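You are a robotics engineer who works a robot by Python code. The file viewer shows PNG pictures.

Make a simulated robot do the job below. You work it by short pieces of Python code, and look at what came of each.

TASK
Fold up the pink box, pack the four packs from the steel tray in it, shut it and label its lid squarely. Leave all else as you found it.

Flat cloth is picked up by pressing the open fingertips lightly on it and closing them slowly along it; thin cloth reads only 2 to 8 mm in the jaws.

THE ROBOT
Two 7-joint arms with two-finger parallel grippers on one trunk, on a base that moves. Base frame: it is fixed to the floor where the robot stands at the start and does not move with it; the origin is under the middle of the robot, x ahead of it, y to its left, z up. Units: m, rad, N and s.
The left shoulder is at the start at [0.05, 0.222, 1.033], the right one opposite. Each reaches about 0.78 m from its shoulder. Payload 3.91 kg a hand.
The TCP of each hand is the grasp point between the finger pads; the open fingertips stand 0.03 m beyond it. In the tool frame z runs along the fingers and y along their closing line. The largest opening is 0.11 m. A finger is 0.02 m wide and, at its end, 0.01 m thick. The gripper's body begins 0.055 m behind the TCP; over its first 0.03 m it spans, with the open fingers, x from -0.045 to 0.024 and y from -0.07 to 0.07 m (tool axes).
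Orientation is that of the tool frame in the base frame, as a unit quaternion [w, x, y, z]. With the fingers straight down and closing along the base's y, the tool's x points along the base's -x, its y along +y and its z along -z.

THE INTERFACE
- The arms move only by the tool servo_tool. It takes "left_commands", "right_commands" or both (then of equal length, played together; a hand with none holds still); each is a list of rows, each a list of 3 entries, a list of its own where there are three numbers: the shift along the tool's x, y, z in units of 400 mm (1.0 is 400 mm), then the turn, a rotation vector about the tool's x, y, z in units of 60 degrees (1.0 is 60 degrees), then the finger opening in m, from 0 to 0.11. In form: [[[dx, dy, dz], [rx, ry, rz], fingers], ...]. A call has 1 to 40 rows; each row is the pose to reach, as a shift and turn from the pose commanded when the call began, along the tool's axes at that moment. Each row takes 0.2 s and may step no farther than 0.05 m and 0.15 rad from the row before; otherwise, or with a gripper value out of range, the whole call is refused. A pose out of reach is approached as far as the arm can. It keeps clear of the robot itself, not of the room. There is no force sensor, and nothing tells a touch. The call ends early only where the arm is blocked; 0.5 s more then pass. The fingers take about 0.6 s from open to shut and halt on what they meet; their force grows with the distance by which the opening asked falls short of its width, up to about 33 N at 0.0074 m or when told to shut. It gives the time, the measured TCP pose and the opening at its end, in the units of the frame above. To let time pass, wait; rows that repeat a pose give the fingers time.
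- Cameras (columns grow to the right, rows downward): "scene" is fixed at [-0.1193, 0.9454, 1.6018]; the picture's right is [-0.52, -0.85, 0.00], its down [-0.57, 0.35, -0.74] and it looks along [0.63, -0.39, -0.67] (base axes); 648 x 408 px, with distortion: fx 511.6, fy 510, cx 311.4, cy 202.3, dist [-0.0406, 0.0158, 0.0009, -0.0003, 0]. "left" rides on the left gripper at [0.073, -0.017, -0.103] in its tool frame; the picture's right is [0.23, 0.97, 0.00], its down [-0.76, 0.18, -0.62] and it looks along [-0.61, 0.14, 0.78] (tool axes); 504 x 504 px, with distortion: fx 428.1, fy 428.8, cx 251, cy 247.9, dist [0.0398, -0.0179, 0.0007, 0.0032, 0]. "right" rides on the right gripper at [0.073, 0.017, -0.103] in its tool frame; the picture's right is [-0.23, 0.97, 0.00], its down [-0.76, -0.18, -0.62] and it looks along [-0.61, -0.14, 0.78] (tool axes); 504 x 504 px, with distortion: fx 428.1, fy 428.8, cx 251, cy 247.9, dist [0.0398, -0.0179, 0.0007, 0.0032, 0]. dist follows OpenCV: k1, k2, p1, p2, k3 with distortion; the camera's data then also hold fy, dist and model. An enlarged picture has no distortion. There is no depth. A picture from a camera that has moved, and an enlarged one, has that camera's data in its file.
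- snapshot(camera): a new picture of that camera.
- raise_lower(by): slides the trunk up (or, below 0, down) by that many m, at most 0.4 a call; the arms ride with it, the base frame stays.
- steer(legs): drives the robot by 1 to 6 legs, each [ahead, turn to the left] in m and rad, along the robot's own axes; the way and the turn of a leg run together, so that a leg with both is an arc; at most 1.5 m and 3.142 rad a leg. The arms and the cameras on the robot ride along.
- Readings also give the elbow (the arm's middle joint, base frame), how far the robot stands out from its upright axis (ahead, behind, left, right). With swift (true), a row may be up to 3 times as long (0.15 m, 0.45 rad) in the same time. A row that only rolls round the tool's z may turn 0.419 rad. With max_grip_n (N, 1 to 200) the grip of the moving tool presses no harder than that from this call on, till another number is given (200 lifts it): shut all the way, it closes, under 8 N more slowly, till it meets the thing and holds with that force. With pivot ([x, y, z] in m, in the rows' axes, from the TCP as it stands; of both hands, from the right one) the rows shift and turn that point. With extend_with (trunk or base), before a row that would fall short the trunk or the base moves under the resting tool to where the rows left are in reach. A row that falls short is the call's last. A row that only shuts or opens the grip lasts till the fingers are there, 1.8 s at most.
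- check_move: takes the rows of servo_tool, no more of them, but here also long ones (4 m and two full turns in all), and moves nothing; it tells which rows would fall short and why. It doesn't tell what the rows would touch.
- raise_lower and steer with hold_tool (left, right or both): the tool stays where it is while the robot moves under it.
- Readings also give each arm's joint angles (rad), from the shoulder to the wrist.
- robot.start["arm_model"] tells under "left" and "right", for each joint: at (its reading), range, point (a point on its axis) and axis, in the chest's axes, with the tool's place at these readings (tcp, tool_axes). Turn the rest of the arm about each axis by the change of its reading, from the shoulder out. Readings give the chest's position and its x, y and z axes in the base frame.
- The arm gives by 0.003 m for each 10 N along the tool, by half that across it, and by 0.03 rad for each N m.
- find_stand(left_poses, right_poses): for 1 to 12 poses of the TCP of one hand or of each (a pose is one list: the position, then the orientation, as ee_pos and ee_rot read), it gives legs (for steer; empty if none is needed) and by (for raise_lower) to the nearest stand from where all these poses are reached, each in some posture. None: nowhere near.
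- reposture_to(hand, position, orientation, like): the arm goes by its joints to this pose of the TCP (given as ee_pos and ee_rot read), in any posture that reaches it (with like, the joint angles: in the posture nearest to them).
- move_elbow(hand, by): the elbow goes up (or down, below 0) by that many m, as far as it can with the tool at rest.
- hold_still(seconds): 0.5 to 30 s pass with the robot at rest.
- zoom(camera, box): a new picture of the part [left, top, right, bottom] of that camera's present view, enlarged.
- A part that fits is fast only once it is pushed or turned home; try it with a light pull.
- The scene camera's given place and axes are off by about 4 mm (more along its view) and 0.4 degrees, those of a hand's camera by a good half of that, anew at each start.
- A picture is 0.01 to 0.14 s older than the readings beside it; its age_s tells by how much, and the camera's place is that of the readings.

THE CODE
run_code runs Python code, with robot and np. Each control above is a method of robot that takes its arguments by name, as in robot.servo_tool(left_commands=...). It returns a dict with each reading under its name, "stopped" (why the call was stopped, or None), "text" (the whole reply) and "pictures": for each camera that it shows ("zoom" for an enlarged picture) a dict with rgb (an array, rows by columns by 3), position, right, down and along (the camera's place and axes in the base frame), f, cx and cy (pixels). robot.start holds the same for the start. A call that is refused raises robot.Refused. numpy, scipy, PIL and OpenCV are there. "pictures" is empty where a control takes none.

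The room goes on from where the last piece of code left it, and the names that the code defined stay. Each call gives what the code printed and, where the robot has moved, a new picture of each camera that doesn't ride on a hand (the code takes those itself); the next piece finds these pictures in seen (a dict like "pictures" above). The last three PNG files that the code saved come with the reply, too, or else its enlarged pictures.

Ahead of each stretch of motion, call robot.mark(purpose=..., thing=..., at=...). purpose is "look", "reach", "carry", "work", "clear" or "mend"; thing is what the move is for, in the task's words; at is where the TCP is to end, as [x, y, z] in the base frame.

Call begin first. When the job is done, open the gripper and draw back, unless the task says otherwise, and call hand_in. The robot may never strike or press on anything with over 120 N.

Request:
begin()

```text
The code runs in /workdir/runs/start0.
time: 0.0
left_ee_pos: [0.2513, 0.3749, 1.111]
left_ee_rot: [0.0, 0.0, 1.0, 0.0]
left_grip_width: 0.1101
left_joint angles: [0.421, 2.154, 0.182, 1.925, 2.342, -1.908, 0.419]
left_elbow: [-0.0002, 0.4684, 1.1909]
right_ee_pos: [0.4037, 0.0156, 1.0952]
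right_ee_rot: [-0.001, 0.001, 1.0, 0.001]
right_grip_width: 0.11
right_joint angles: [1.979, 0.089, -1.25, 1.272, -1.253, 2.011, -1.82]
right_elbow: [0.3189, -0.2301, 1.1554]
trunk travel left (down, up): [-0.275, 0.207]
robot x, y, heading: [0.0017, -0.0026, 0.002]
stands out: [0.448, 0.293, 0.541, 0.297]
chest position: [-0.0009, -0.0001, 1.0333]
chest axes: [[1.0, 0.0, 0.0], [0.0, 1.0, 0.0], [0.0, 0.0, 1.0]]
at 0 s; pictures: scene
```

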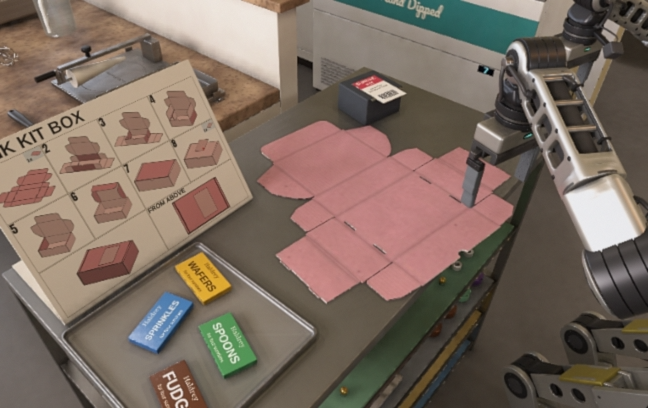

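```python
import numpy as np, cv2, json
from PIL import Image
print(robot.start.keys())
for k,v in robot.start.items():
    if k!='pictures': print(k, v)
def save(p,name):
    Image.fromarray(p['rgb']).save(name)
z=robot.zoom(camera='scene',box=[0,50,260,330])
print({k:(v if k!='rgb' else v.shape) for k,v in z['pictures']['zoom'].items()})
save(z['pictures']['zoom'],'card.png')
z=robot.zoom(camera='scene',box=[245,105,525,315])
save(z['pictures']['zoom'],'blank.png')
zb=z['pictures']['zoom']
print({k:(v if k!='rgb' else v.shape) for k,v in z['pictures']['zoom'].items()})
```

```text
dict_keys(['stopped', 'text', 'time', 'left_ee_pos', 'left_ee_rot', 'left_grip_width', 'left_joint angles', 'left_elbow', 'right_ee_pos', 'right_ee_rot', 'right_grip_width', 'right_joint angles', 'right_elbow', 'trunk travel left (down, up)', 'robot x, y, heading', 'stands out', 'chest position', 'chest axes', 'pictures', 'arm_model'])
stopped None
text time: 0.0
left_ee_pos: [0.2513, 0.3749, 1.111]
left_ee_rot: [0.0, 0.0, 1.0, 0.0]
left_grip_width: 0.1101
left_joint angles: [0.421, 2.154, 0.182, 1.925, 2.342, -1.908, 0.419]
left_elbow: [-0.0002, 0.4684, 1.1909]
right_ee_pos: [0.4037, 0.0156, 1.0952]
right_ee_rot: [-0.001, 0.001, 1.0, 0.001]
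right_grip_width: 0.11
right_joint angles: [1.979, 0.089, -1.25, 1.272, -1.253, 2.011, -1.82]
right_elbow: [0.3189, -0.2301, 1.1554]
trunk travel left (down, up): [-0.275, 0.207]
robot x, y, heading: [0.0017, -0.0026, 0.002]
stands out: [0.448, 0.293, 0.541, 0.297]
chest position: [-0.0009, -0.0001, 1.0333]
chest axes: [[1.0, 0.0, 0.0], [0.0, 1.0, 0.0], [0.0, 0.0, 1.0]]
time 0.0
left_ee_pos [0.2513, 0.3749, 1.111]
left_ee_rot [0.0, 0.0, 1.0, 0.0]
left_grip_width 0.1101
left_joint angles [0.421, 2.154, 0.182, 1.925, 2.342, -1.908, 0.419]
left_elbow [-0.0002, 0.4684, 1.1909]
right_ee_pos [0.4037, 0.0156, 1.0952]
right_ee_rot [-0.001, 0.001, 1.0, 0.001]
right_grip_width 0.11
right_joint angles [1.979, 0.089, -1.25, 1.272, -1.253, 2.011, -1.82]
right_elbow [0.3189, -0.2301, 1.1554]
trunk travel left (down, up) [-0.275, 0.207]
robot x, y, heading [0.0017, -0.0026, 0.002]
stands out [0.448, 0.293, 0.541, 0.297]
chest position [-0.0009, -0.0001, 1.0333]
chest axes [[1.0, 0.0, 0.0], [0.0, 1.0, 0.0], [0.0, 0.0, 1.0]]
arm_model {'left': {'at': [0.42115, 2.15339, 0.18082, 1.9251, 2.34276, -1.90799, 0.41818], 'range': [[-1.15192, 2.96706], [-0.40143, 2.56563], [-2.56563, 2.56563], [0.03491, 2.51327], [-2.86234, 2.86234], [-2.00713, 2.00713], [-3.00197, 3.00197]], 'point': [[0.05, 0.1578, 0.0], [0.05, 0.2222, 0.0], [0.0299, 0.2968, 0.0448], [-0.0002, 0.4688, 0.1602], [0.0809, 0.4485, 0.2039], [0.2498, 0.3736, 0.2689], [0.2498, 0.3736, 0.2139]], 'axis': [[0.0, -1.0, 0.0], [0.9126, 0.0, 0.4088], [0.2249, -0.8351, -0.5021], [0.5, 0.5412, -0.6761], [-0.8624, 0.3825, -0.3316], [-0.4055, -0.9141, 0.0003], [-0.0005, 0.0005, 1.0]], 'slides': [False, False, False, False, False, False, False], 'tcp': [0.2499, 0.3735, 0.0789], 'tool_axes': [[-1.0, -0.0006, -0.0005], [-0.0006, 1.0, -0.0005], [0.0005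, -0.0005, -1.0]]}, 'right': {'at': [1.97938, 0.08866, -1.24966, 1.27165, -1.25297, 2.00992, -1.81985], 'range': [[-1.15192, 2.96706], [-0.40143, 2.56563], [-2.56563, 2.56563], [0.03491, 2.51327], [-2.86234, 2.86234], [-2.00713, 2.00713], [-3.00197, 3.00197]], 'point': [[0.05, -0.1578, 0.0], [0.05, -0.2222, 0.0], [0.1316, -0.2302, 0.0353], [0.3211, -0.2297, 0.1242], [0.3594, -0.1561, 0.1691], [0.4031, 0.0156, 0.2524], [0.4032, 0.0156, 0.1974]], 'axis': [[0.0, -1.0, 0.0], [0.3973, 0.0, -0.9177], [0.9141, -0.0886, 0.3957], [-0.4026, -0.3144, 0.8597], [0.2233, 0.877, 0.4254], [-0.9691, 0.2468, -0.0001], [0.0002, 0.0002, -1.0]], 'slides': [False, False, False, False, False, False, False], 'tcp': [0.4032, 0.0156, 0.0624], 'tool_axes': [[-1.0, 0.0003, -0.0002], [0.0003, 1.0, 0.0002], [0.0002, 0.0002, -1.0]]}}
{'position': array([-0.1193,  0.9454,  1.6018]), 'right': array([-0.5235, -0.852 ,  0.    ]), 'down': array([-0.5692,  0.3498, -0.7441]), 'along': array([ 0.634 , -0.3895, -0.6681]), 'f': 736.8, 'cx': 496.0, 'cy': 223.7, 'age_s': 0.104, 'rgb': (411, 648, 3)}
{'position': array([-0.1193,  0.9454,  1.6018]), 'right': array([-0.5235, -0.852 ,  0.    ]), 'down': array([-0.5692,  0.3498, -0.7441]), 'along': array([ 0.634 , -0.3895, -0.6681]), 'f': 988.7, 'cx': 180.0, 'cy': 190.4, 'age_s': 0.104, 'rgb': (411, 648, 3)}
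at 0 s; pictures: card.png, blank.png
```

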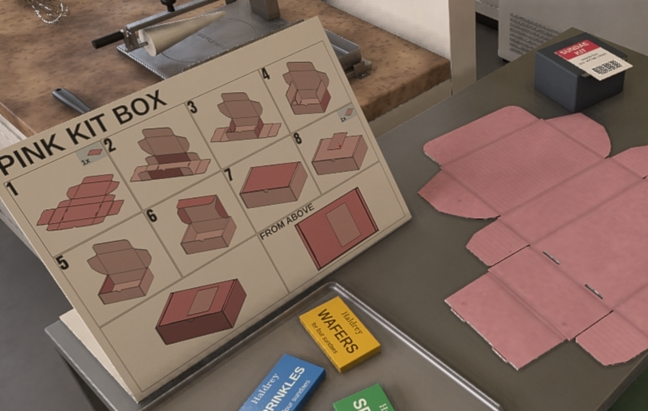

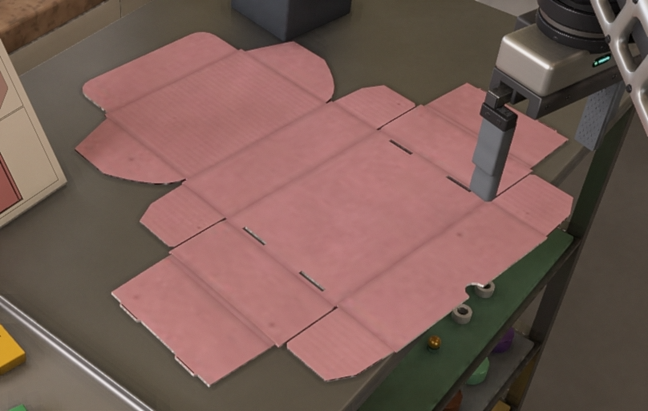

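```python
def zoom(cam,box,name=None,scale=1):
    z=robot.zoom(camera=cam,box=list(box))['pictures']['zoom']
    if name:
        im=Image.fromarray(z['rgb'])
        if scale!=1: im=im.resize((int(im.width*scale),int(im.height*scale)),Image.LANCZOS)
        im.save(name)
    return z
zoom('scene',[0,125,120,215],'c1.png',1.6)
zoom('scene',[105,75,225,165],'c2.png',1.6)
zoom('scene',[15,175,145,265],'c3.png',1.6)
```

```text
at 0 s; pictures: c1.png, c2.png, c3.png
```

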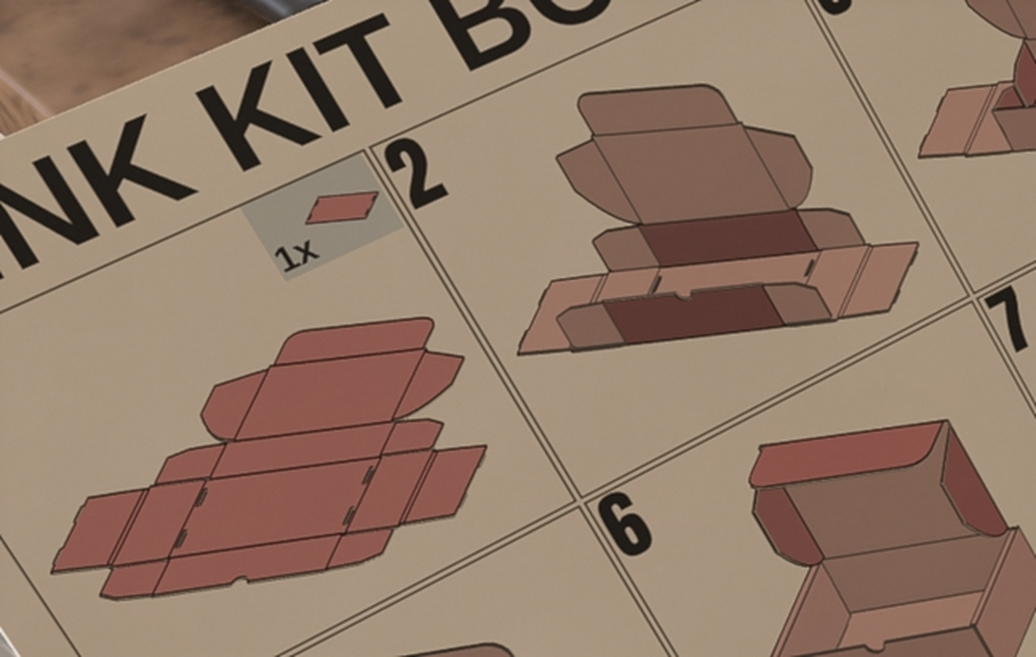

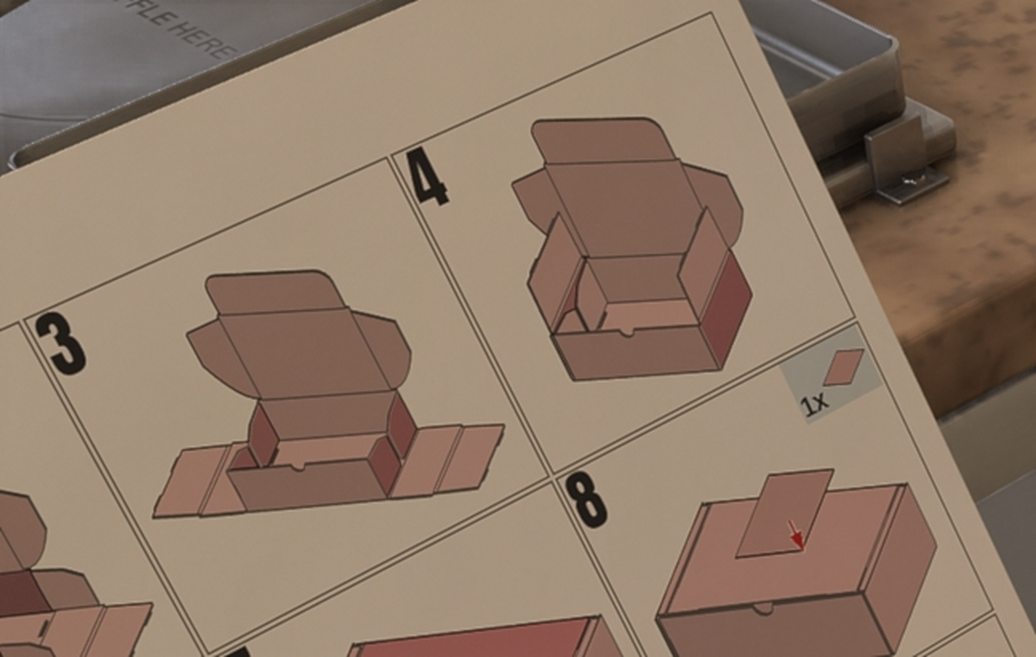

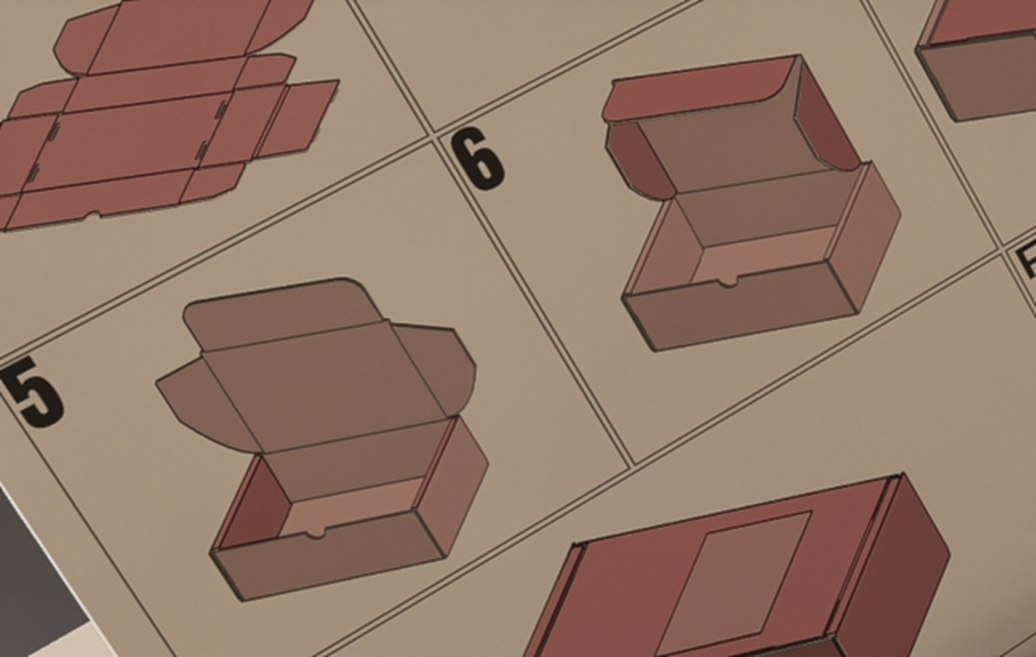

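```python
zoom('scene',[120,115,240,200],'c4.png',1.6)
zoom('scene',[60,165,250,300],'c5.png',1.6)
zoom('scene',[320,60,425,130],'c6.png',1.6)
```

```text
at 0 s; pictures: c4.png, c5.png, c6.png
```

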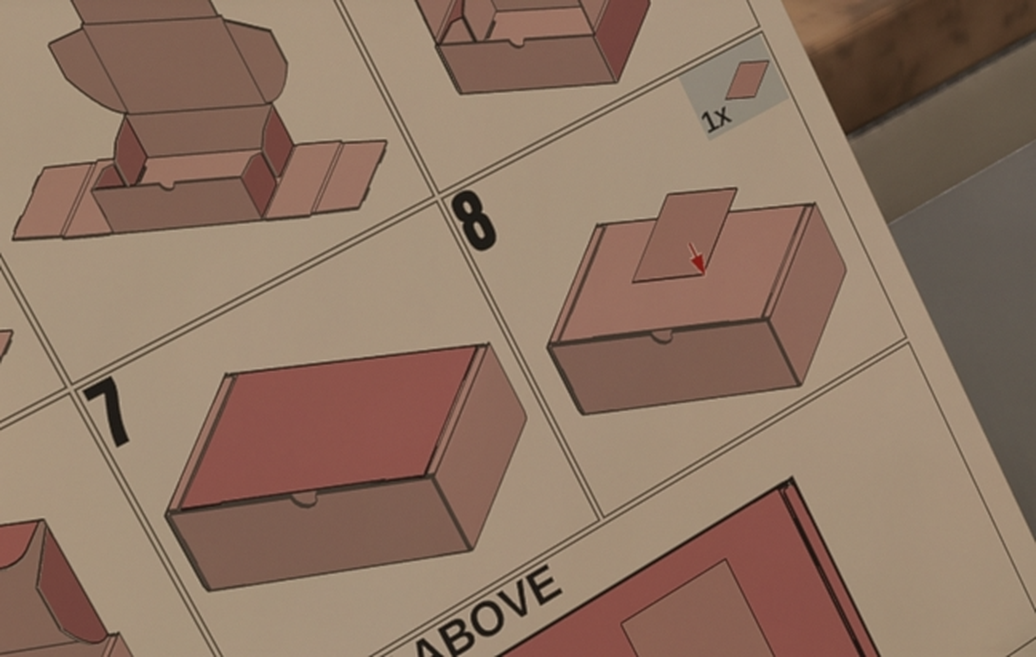

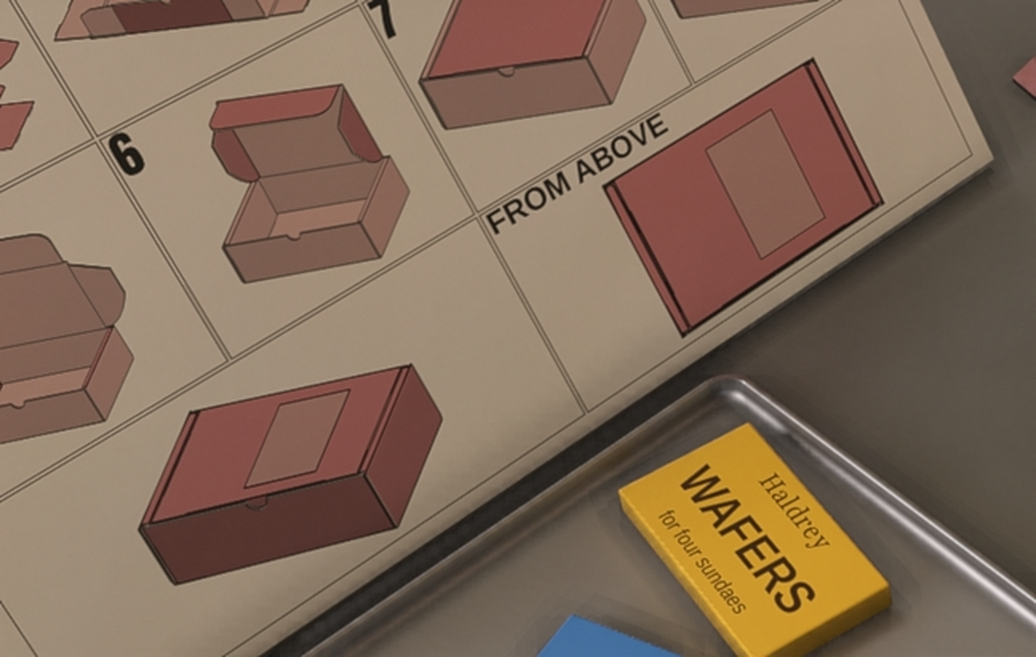

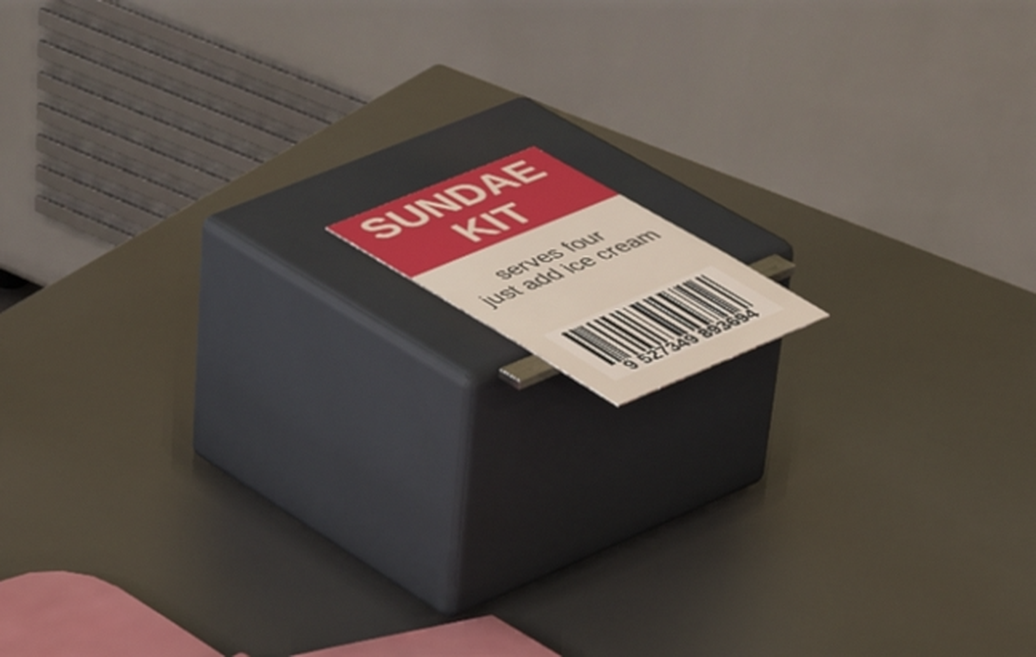

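```python
def snap(cam,name=None,scale=1):
    z=robot.snapshot(camera=cam)['pictures'][cam]
    if name:
        im=Image.fromarray(z['rgb'])
        if scale!=1: im=im.resize((int(im.width*scale),int(im.height*scale)),Image.LANCZOS)
        im.save(name)
    return z
L0=snap('left','l.png',2); R0=snap('right','r.png',2); S0=snap('scene','s.png',2)
for p in (L0,R0,S0): print({k:(v if k!='rgb' else v.shape) for k,v in p.items()})
```

```text
{'position': array([0.1763, 0.3553, 1.2146]), 'right': array([-2.267e-01,  9.740e-01, -2.000e-04]), 'down': array([0.7611, 0.1773, 0.624 ]), 'along': array([ 0.6077,  0.1412, -0.7814]), 'f': 428.1, 'cx': 251.0, 'cy': 247.9, 'fy': 428.8, 'dist': array([ 0.0398, -0.0179,  0.0007,  0.0032,  0.    ]), 'model': 'radial', 'age_s': 0.11, 'rgb': (504, 504, 3)}
{'position': array([0.3288, 0.0321, 1.1975]), 'right': array([2.276e-01, 9.738e-01, 6.000e-04]), 'down': array([ 0.7616, -0.1784,  0.6231]), 'along': array([ 0.6068, -0.1413, -0.7822]), 'f': 428.1, 'cx': 251.0, 'cy': 247.9, 'fy': 428.8, 'dist': array([ 0.0398, -0.0179,  0.0007,  0.0032,  0.    ]), 'model': 'radial', 'age_s': 0.104, 'rgb': (504, 504, 3)}
{'position': array([-0.1193,  0.9454,  1.6018]), 'right': array([-0.5235, -0.852 ,  0.    ]), 'down': array([-0.5692,  0.3498, -0.7441]), 'along': array([ 0.634 , -0.3895, -0.6681]), 'f': 511.6, 'cx': 311.4, 'cy': 202.3, 'fy': 510.0, 'dist': array([-0.0406,  0.0158,  0.0009, -0.0003,  0.    ]), 'model': 'radial', 'age_s': 0.104, 'rgb': (408, 648, 3)}
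at 0 s; pictures: l.png, r.png, s.png
```

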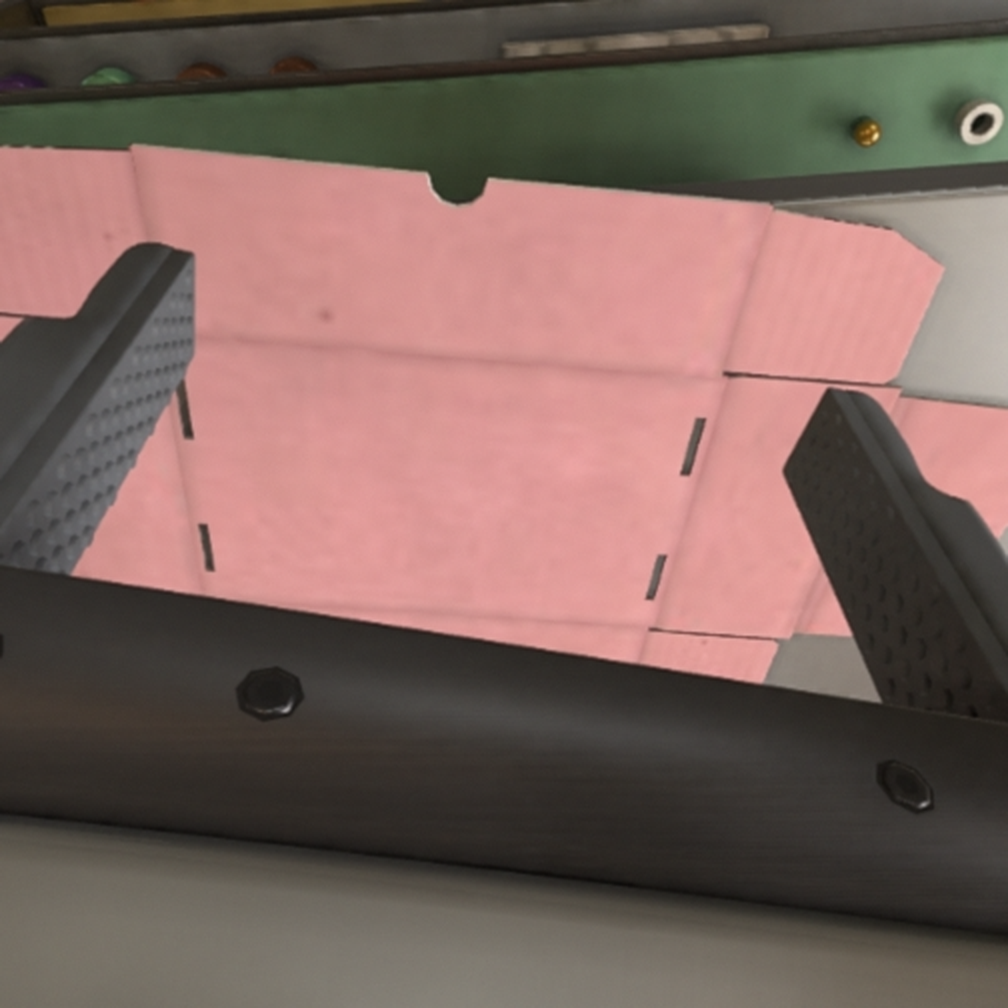

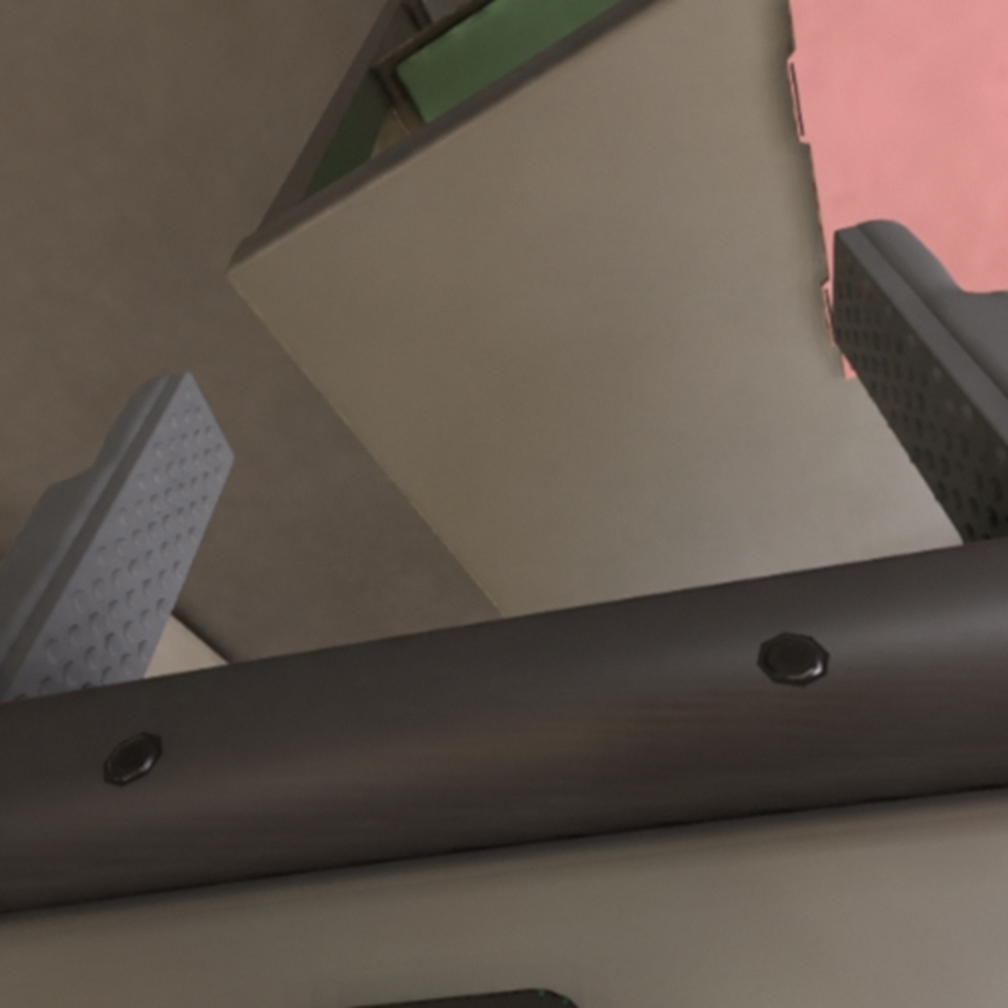

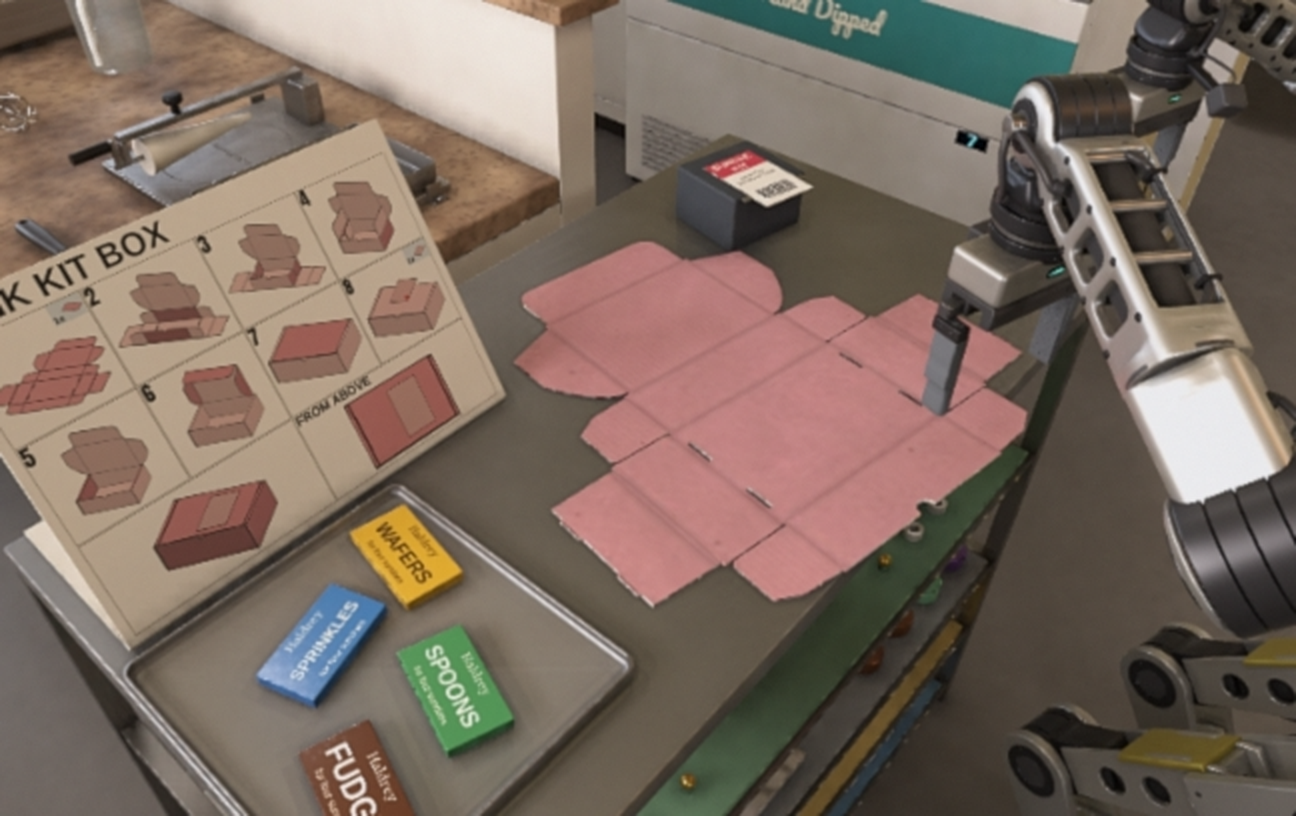

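```python
def Kd(p):
    K=np.array([[p['f'],0,p['cx']],[0,p.get('fy',p['f']),p['cy']],[0,0,1.]])
    d=np.array(p.get('dist',np.zeros(5)),float)
    return K,d
def camR(p):
    R=np.array([p['right'],p['down'],p['along']],float)
    U,_,Vt=np.linalg.svd(R); return U@Vt
def ray(p,uv):
    K,d=Kd(p)
    x=cv2.undistortPoints(np.array([[uv]],float),K,d)[0,0]
    v=camR(p).T@np.array([x[0],x[1],1.]); return np.array(p['position'],float),v/np.linalg.norm(v)
def onz(p,uv,z):
    o,v=ray(p,uv); return o+v*(z-o[2])/v[2]
def proj(p,P):
    P=np.atleast_2d(np.array(P,float)); K,d=Kd(p)
    X=(P-p['position'])@camR(p).T
    x=X[:,0]/X[:,2]; y=X[:,1]/X[:,2]; r2=x*x+y*y
    k=1+d[0]*r2+d[1]*r2**2+d[4]*r2**3
    xd=x*k+2*d[2]*x*y+d[3]*(r2+2*x*x); yd=y*k+d[2]*(r2+2*y*y)+2*d[3]*x*y
    out=np.stack([K[0,0]*xd+K[0,2],K[1,1]*yd+K[1,2]],1)
    out[(X[:,2]<=0.005)|(r2>2.0)]=-1e4
    return out
def tri(*obs):
    A=np.zeros((3,3));b=np.zeros(3);rs=[]
    for p,uv in obs:
        o,v=ray(p,uv); M=np.eye(3)-np.outer(v,v); A+=M;b+=M@o; rs.append((o,v))
    P=np.linalg.solve(A,b)
    return P,[round(float(np.linalg.norm(np.cross(P-o,v))),4) for o,v in rs]
np.set_printoptions(precision=4,suppress=True,linewidth=150)
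h=lambda u,v,s=2:((u+.5)/s-.5,(v+.5)/s-.5)
pairs={'slotLF':((693,447),(759,498)),'slotLB':((656,578),(699,452)),'slotRB':((206,547),(850,359)),'earF_L_cut':((724,374),(783,526)),'earB_L_cut':((650,630),(669,434)),'earFL tip':((944,267),(775,600))}
for k,(a,b) in pairs.items():
    print(k,tri((L0,h(*a)),(S0,h(*b))))
```

```text
slotLF (array([0.3766, 0.4914, 0.8928]), [0.0017, 0.0017])
slotLB (array([0.4589, 0.5031, 0.8919]), [0.0023, 0.0023])
slotRB (array([0.495 , 0.2745, 0.8875]), [0.0017, 0.0017])
earF_L_cut (array([0.3393, 0.4918, 0.8893]), [0.0018, 0.0018])
earB_L_cut (array([0.4972, 0.5134, 0.8911]), [0.0027, 0.0027])
earFL tip (array([0.273 , 0.5535, 0.8947]), [0.0019, 0.0019])
at 0 s; pictures: none, as the robot has not moved
```

```python
def ortho(ps,z,xr,yr,res=0.001,name=None,grid=0.05):
    # image up = +x, left = +y
    xs=np.arange(xr[1],xr[0],-res); ys=np.arange(yr[1],yr[0],-res)
    X,Y=np.meshgrid(xs,ys,indexing='ij')
    P=np.stack([X.ravel(),Y.ravel(),np.full(X.size,z)],1)
    out=np.zeros(X.shape+(3,),np.uint8)
    for p in ps:
        uv=proj(p,P).reshape(X.shape+(2,)).astype(np.float32)
        H,W=p['rgb'].shape[:2]
        m=(uv[...,0]>=1)&(uv[...,0]<W-2)&(uv[...,1]>=1)&(uv[...,1]<H-2)
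        im=cv2.remap(p['rgb'],uv[...,0],uv[...,1],cv2.INTER_CUBIC)
        out[m]=im[m]
    raw=out.copy()
    if grid:
        ov=out.copy()
        for x in np.arange(np.ceil(xr[0]/grid)*grid,xr[1],grid):
            r=int(round((xr[1]-x)/res)); cv2.line(ov,(0,r),(out.shape[1],r),(0,255,255),1)
        for y in np.arange(np.ceil(yr[0]/grid)*grid,yr[1],grid):
            c=int(round((yr[1]-y)/res)); cv2.line(ov,(c,0),(c,out.shape[0]),(0,255,255),1)
        out=cv2.addWeighted(ov,.3,out,.7,0)
        for x in np.arange(np.ceil(xr[0]/grid)*grid,xr[1],grid):
            r=int(round((xr[1]-x)/res)); cv2.putText(out,'%.2f'%x,(2,r-2),0,.4,(255,255,0),1)
        for y in np.arange(np.ceil(yr[0]/grid)*grid,yr[1],grid):
            c=int(round((yr[1]-y)/res)); cv2.putText(out,'%.2f'%y,(c+2,12),0,.4,(255,255,0),1)
    if name: Image.fromarray(out).save(name)
    return raw
tiles=[S0]
for x0 in range(0,560,110):
    for y0 in range(40,340,70):
        tiles.append(zoom('scene',[x0,y0,min(x0+135,648),min(y0+90,408)]))
tiles0=tiles
ortho(tiles,0.891,(0.2,0.9),(-0.15,1.1),0.001,'o.png');
```

```text
at 0 s; pictures: o.png
```

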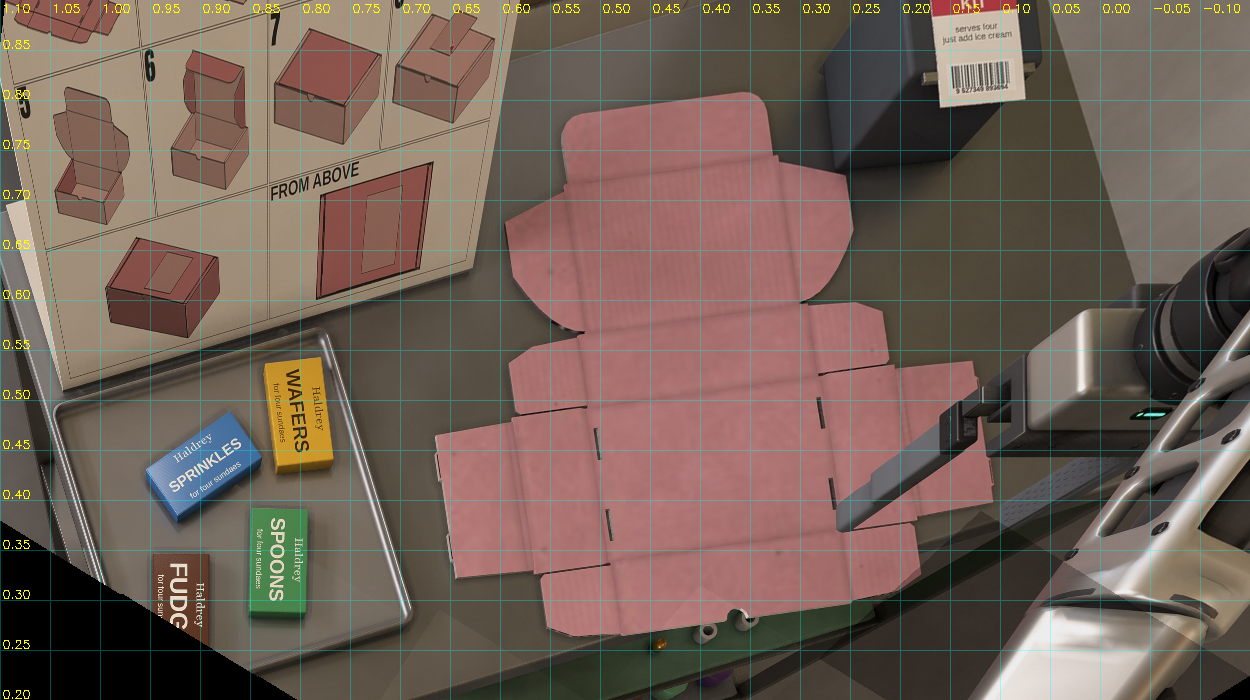

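```python
def Rz(a): c,s=np.cos(a),np.sin(a); return np.array([[c,-s,0],[s,c,0],[0,0,1.]])
def orthoF(ps,org,ang,z,ur,vr,res=0.0005,name=None,grid=0.02):
    us=np.arange(ur[1],ur[0],-res); vs=np.arange(vr[1],vr[0],-res)
    U,V=np.meshgrid(us,vs,indexing='ij')
    P=np.stack([U.ravel(),V.ravel(),np.zeros(U.size)],1)@Rz(ang).T+np.array([org[0],org[1],z])
    out=np.zeros(U.shape+(3,),np.uint8)
    for p in ps:
        uv=proj(p,P).reshape(U.shape+(2,)).astype(np.float32)
        H,W=p['rgb'].shape[:2]
        m=(uv[...,0]>=1)&(uv[...,0]<W-2)&(uv[...,1]>=1)&(uv[...,1]<H-2)
        im=cv2.remap(p['rgb'],uv[...,0],uv[...,1],cv2.INTER_CUBIC)
        out[m]=im[m]
    raw=out.copy()
    if grid:
        ov=out.copy()
        for x in np.arange(np.ceil(ur[0]/grid)*grid,ur[1],grid):
            r=int(round((ur[1]-x)/res)); cv2.line(ov,(0,r),(out.shape[1],r),(0,255,255),1)
        for y in np.arange(np.ceil(vr[0]/grid)*grid,vr[1],grid):
            c=int(round((vr[1]-y)/res)); cv2.line(ov,(c,0),(c,out.shape[0]),(0,255,255),1)
        out=cv2.addWeighted(ov,.2,out,.8,0)
        for x in np.arange(np.ceil(ur[0]/grid)*grid,ur[1],grid):
            r=int(round((ur[1]-x)/res)); cv2.putText(out,'%d'%round(x*1000),(2,r-2),0,.4,(255,255,0),1)
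        for y in np.arange(np.ceil(vr[0]/grid)*grid,vr[1],grid):
            c=int(round((vr[1]-y)/res)); cv2.putText(out,'%d'%round(y*1000),(c+2,12),0,.35,(255,255,0),1)
    if name: Image.fromarray(out).save(name)
    return raw
orthoF(tiles,(0.430,0.386),np.radians(7.9),0.891,(-0.2,0.4),(-0.3,0.3),0.0005,'o.png');
orthoF([L0],(0.430,0.386),np.radians(7.9),0.891,(-0.2,0.15),(-0.3,0.3),0.0005,'o2.png');
```

```text
at 0 s; pictures: o.png, o2.png
```

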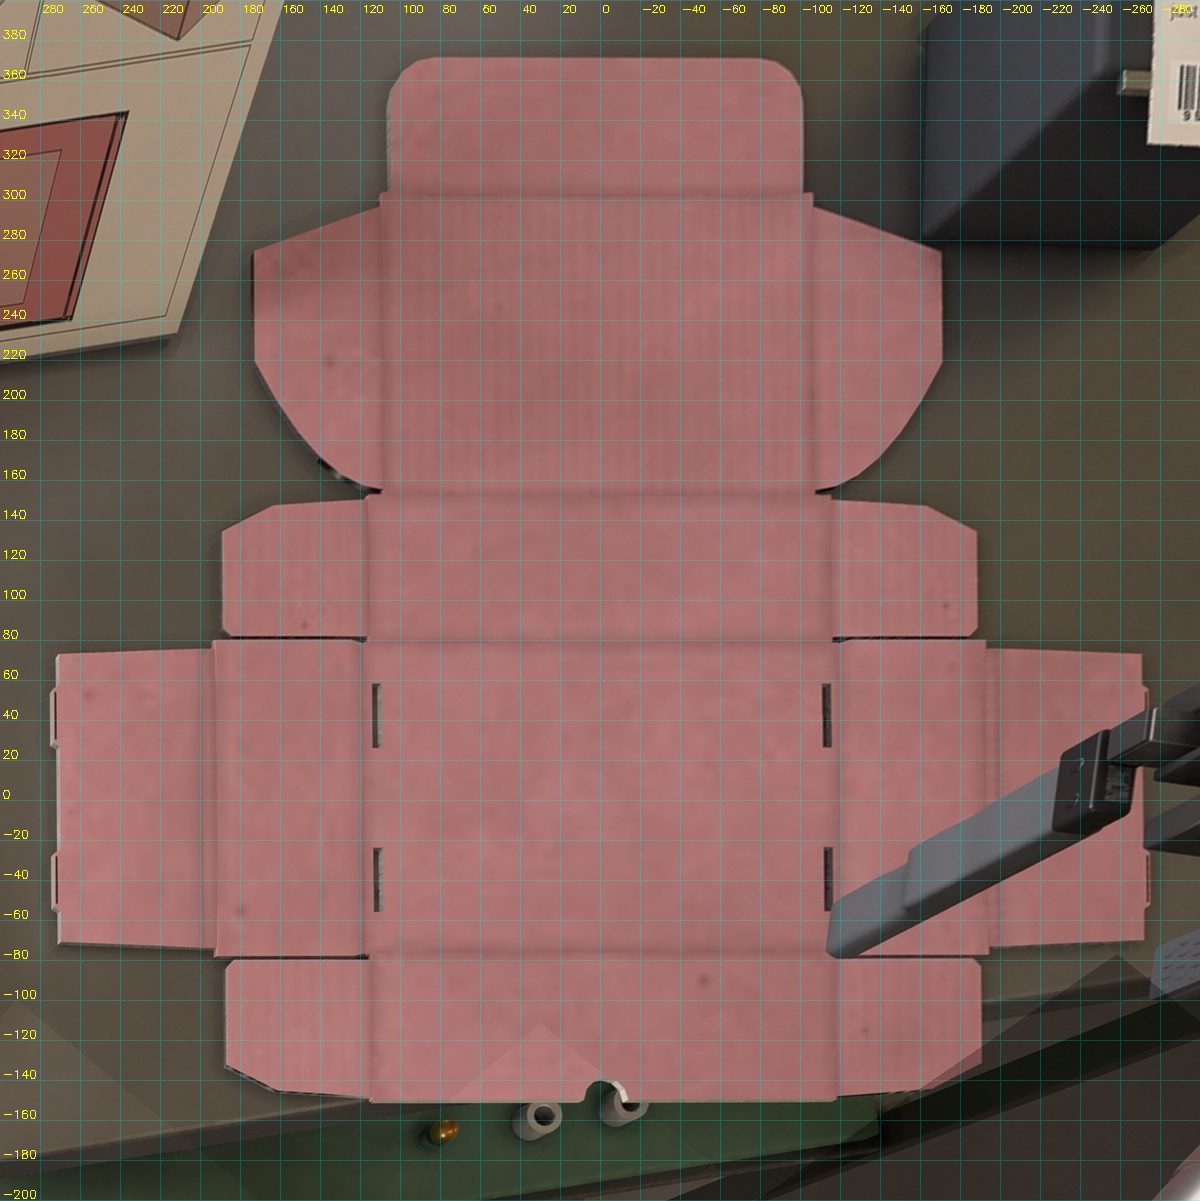

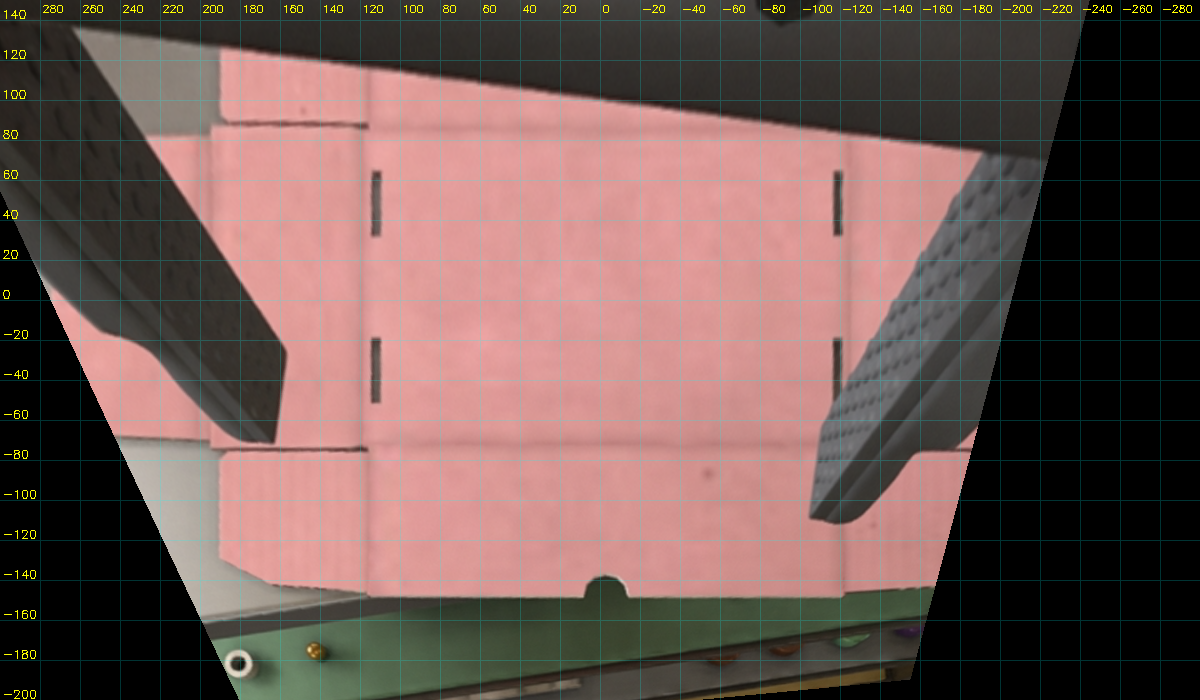

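```python
zoom('scene',[265,235,375,310],'a.png',1.7)
zoom('scene',[420,30,620,220],'b.png',1.9)
zoom('right',[340,0,504,220],'c.png',1.8)
```

```text
at 0 s; pictures: a.png, b.png, c.png
```

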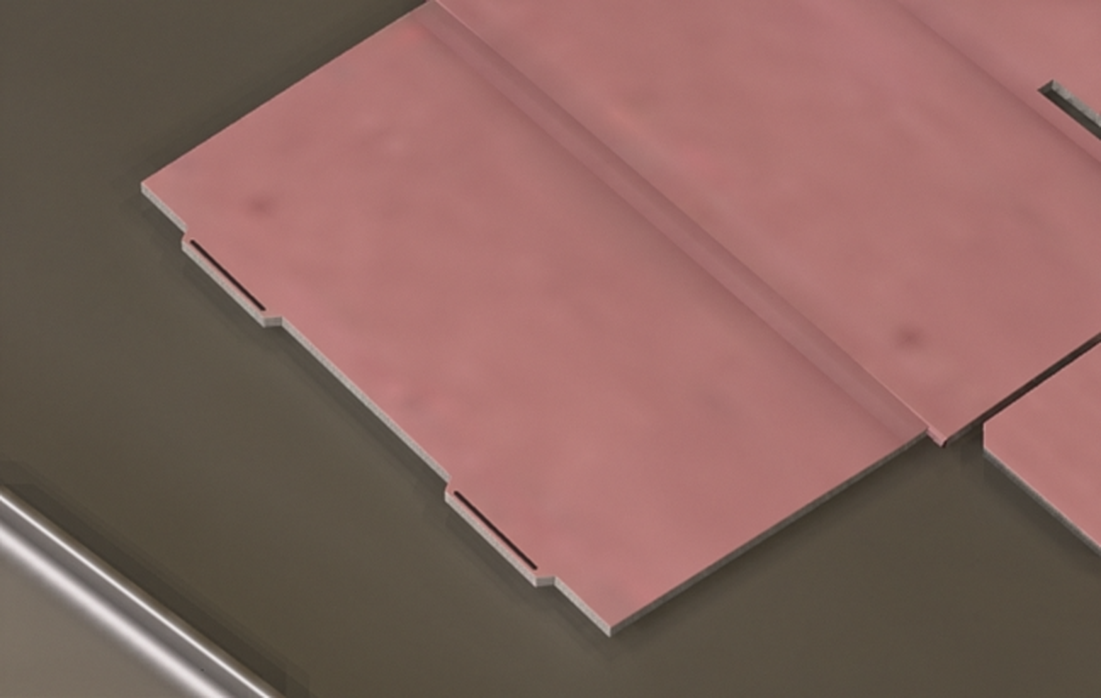

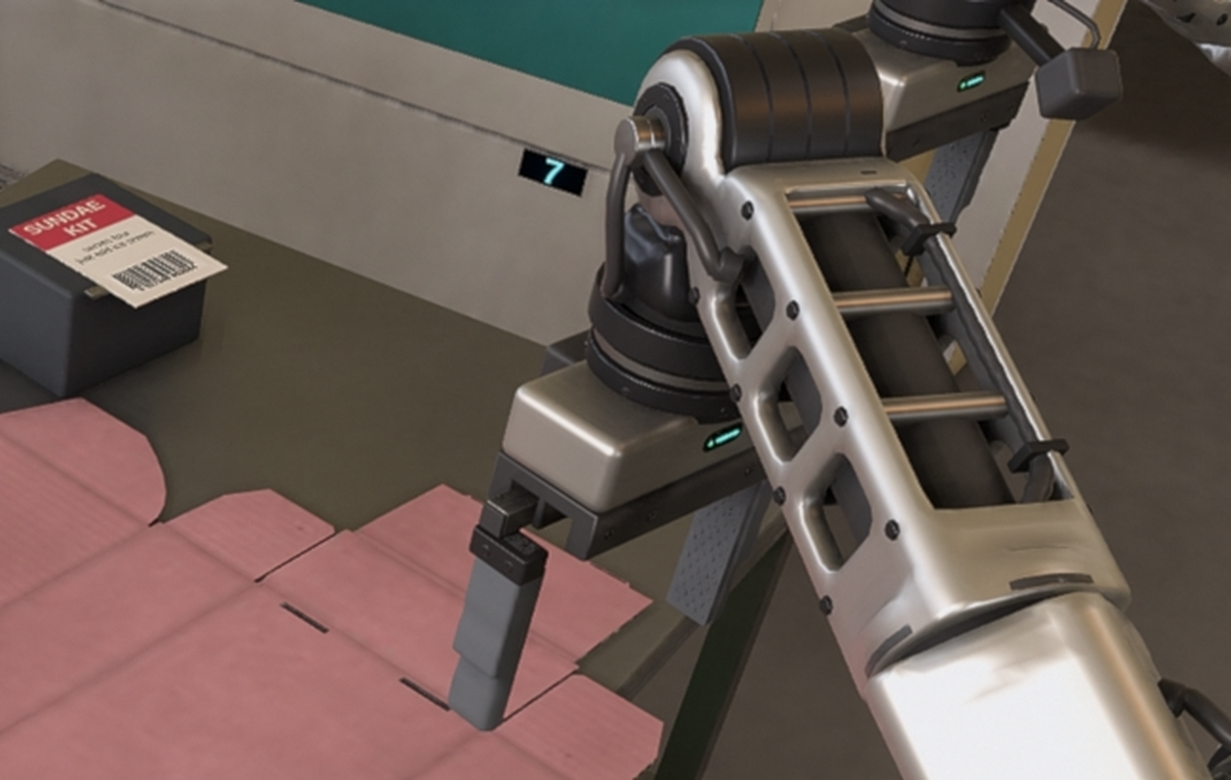

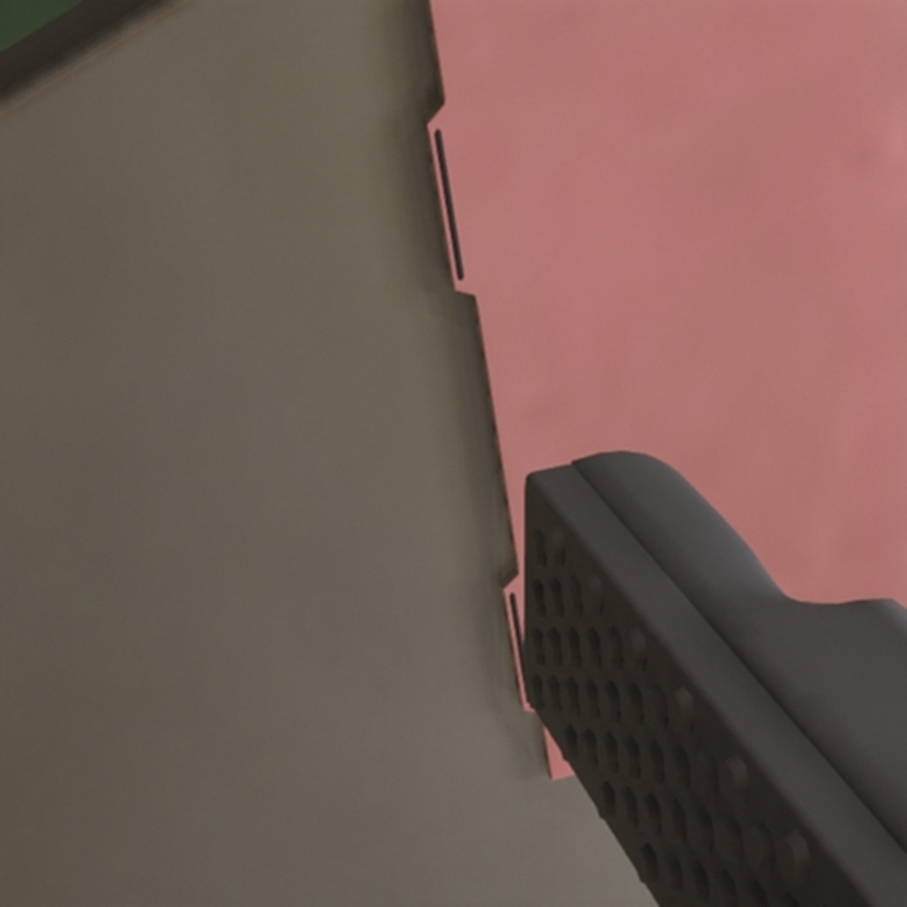

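```python
from scipy.spatial.transform import Rotation as Rot, Slerp
from scipy.optimize import least_squares
AM=robot.start['arm_model']
def q2R(q): return Rot.from_quat([q[1],q[2],q[3],q[0]]).as_matrix()
def R2q(R):
    q=Rot.from_matrix(R).as_quat(); return [float(q[3]),float(q[0]),float(q[1]),float(q[2])]
def T_(R=np.eye(3),p=(0,0,0)):
    T=np.eye(4); T[:3,:3]=R; T[:3,3]=p; return T
def rv(v): return Rot.from_rotvec(np.array(v,float)).as_matrix()
def Rx(a): return rv([a,0,0])
def Ry(a): return rv([0,a,0])
D=np.radians
def axrot(a,t):
    a=np.array(a,float);a/=np.linalg.norm(a); K=np.array([[0,-a[2],a[1]],[a[2],0,-a[0]],[-a[1],a[0],0]])
    return np.eye(3)+np.sin(t)*K+(1-np.cos(t))*K@K
def about(p,a,t):
    R=axrot(a,t); p=np.array(p,float); return T_(R,p-R@p)
def fk(hand,q,full=False):
    m=AM[hand]; T=np.eye(4); pts=[];axs=[]
    for i in range(7):
        pts.append(T[:3,:3]@np.array(m['point'][i])+T[:3,3]); axs.append(T[:3,:3]@np.array(m['axis'][i]))
        T=T@about(m['point'][i],m['axis'][i],q[i]-m['at'][i])
    R=np.array(m['tool_axes']).T; U,_,Vt=np.linalg.svd(R)
    Tt=T@T_(U@Vt,m['tcp'])
    return (Tt,np.array(pts),np.array(axs)) if full else Tt
def ik(hand,Tc,q0,iters=60,center=0.02):
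    m=AM[hand]; lo,hi=np.array(m['range']).T; q=np.clip(np.array(q0,float),lo+.02,hi-.02)
    for it in range(iters):
        T,pts,axs=fk(hand,q,True)
        e=np.r_[Tc[:3,3]-T[:3,3],0.3*Rot.from_matrix(Tc[:3,:3]@T[:3,:3].T).as_rotvec()]
        J=np.vstack([np.cross(axs,T[:3,3]-pts).T,0.3*axs.T])
        s=(q-(lo+hi)/2)/((hi-lo)/2)
        W=np.diag(np.clip(1.02-np.abs(s)**8,0.02,1))
        Ji=W@J.T@np.linalg.inv(J@W@J.T+1e-4*np.eye(6))
        dq=Ji@e+(np.eye(7)-Ji@J)@(-center*s**5)*(it<iters-8)
        n=np.abs(dq).max()
        if n>.3: dq*=.3/n
        q=np.clip(q+dq,lo+.02,hi-.02)
        if np.linalg.norm(e)<2e-4 and it>4: break
    T=fk(hand,q); err=np.linalg.norm(np.r_[Tc[:3,3]-T[:3,3],0.3*Rot.from_matrix(Tc[:3,:3]@T[:3,:3].T).as_rotvec()])
    return q,err
for hnd in ('left','right'):
    T,pts,axs=fk(hnd,AM[hnd]['at'],True)
    print(hnd,np.linalg.norm(pts[3]-pts[1]),np.linalg.norm(pts[5]-pts[3]),np.linalg.norm(T[:3,3]-pts[5]))
    for e in (0.04,0.5,1.0,2.5):
        q=np.array(AM[hnd]['at']);q[3]=e; T,pts,axs=fk(hnd,q,True); print(e,np.linalg.norm(pts[5]-pts[1]))
def gboxes(hand,w):
    s=-1 if hand=='left' else 1
    B=[]
    for sg in (1,-1):
        B.append(('tip',(-.01,.01),tuple(sorted((sg*w/2,sg*(w/2+.010)))),(0.005,.03)))
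        B.append(('fing',(-.011,.011),tuple(sorted((sg*w/2,sg*(w/2+.016)))),(-.055,0.005)))
    B.append(('rail',(-.024,.024),(-.07,.07),(-.078,-.055)))
    B.append(('body',(-.024,.024),(-.065,.065),(-.11,-.078)))
    B.append(('motor',(-.045,0),(-.025,.025),(-.11,-.06)))
    B.append(('flange',(-.036,.036),(-.036,.036),(-.15,-.11)))
    B.append(('wrist',(-.04,.04),(-.04,.04),(-.23,-.15)))
    B.append(('cam',(.06,.10),(s*.019-.02,s*.019+.02),(-.135,-.095)))
    return B
def drawbox(im,p,T,b,col,sc=1):
    c=np.array([[x,y,z] for x in b[1] for y in b[2] for z in b[3]])@T[:3,:3].T+T[:3,3]
    uv=(proj(p,c)+.5)*sc-.5
    for i in range(8):
        for j in range(i+1,8):
            if bin(i^j).count('1')==1 and uv[i,0]>-5000 and uv[j,0]>-5000: cv2.line(im,tuple(np.round(uv[i]).astype(int).tolist()),tuple(np.round(uv[j]).astype(int).tolist()),col,1,cv2.LINE_AA)
z=zoom('scene',[420,10,640,220]); sc=2.2
im=cv2.resize(z['rgb'],None,fx=sc,fy=sc,interpolation=cv2.INTER_CUBIC)
st=robot.start
for hnd in ('left','right'):
    T=T_(q2R(st[hnd+'_ee_rot']),st[hnd+'_ee_pos'])
    for b in gboxes(hnd,.11): drawbox(im,z,T,b,(0,255,0) if hnd=='left' else (255,255,0),sc)
Image.fromarray(im).save('a.png')
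```

```text
left 0.2983213703374265 0.2887537532223607 0.19000005263157163
0.04 0.5863918335201275
0.5 0.5774087788932747
1.0 0.5332190756514679
2.5 0.2228614744186642
right 0.29829029484715053 0.28867166469884087 0.19000002631578766
0.04 0.5862834347301881
0.5 0.5772800986022488
1.0 0.5330761733930719
2.5 0.22273147798355172
at 0 s; pictures: a.png
```

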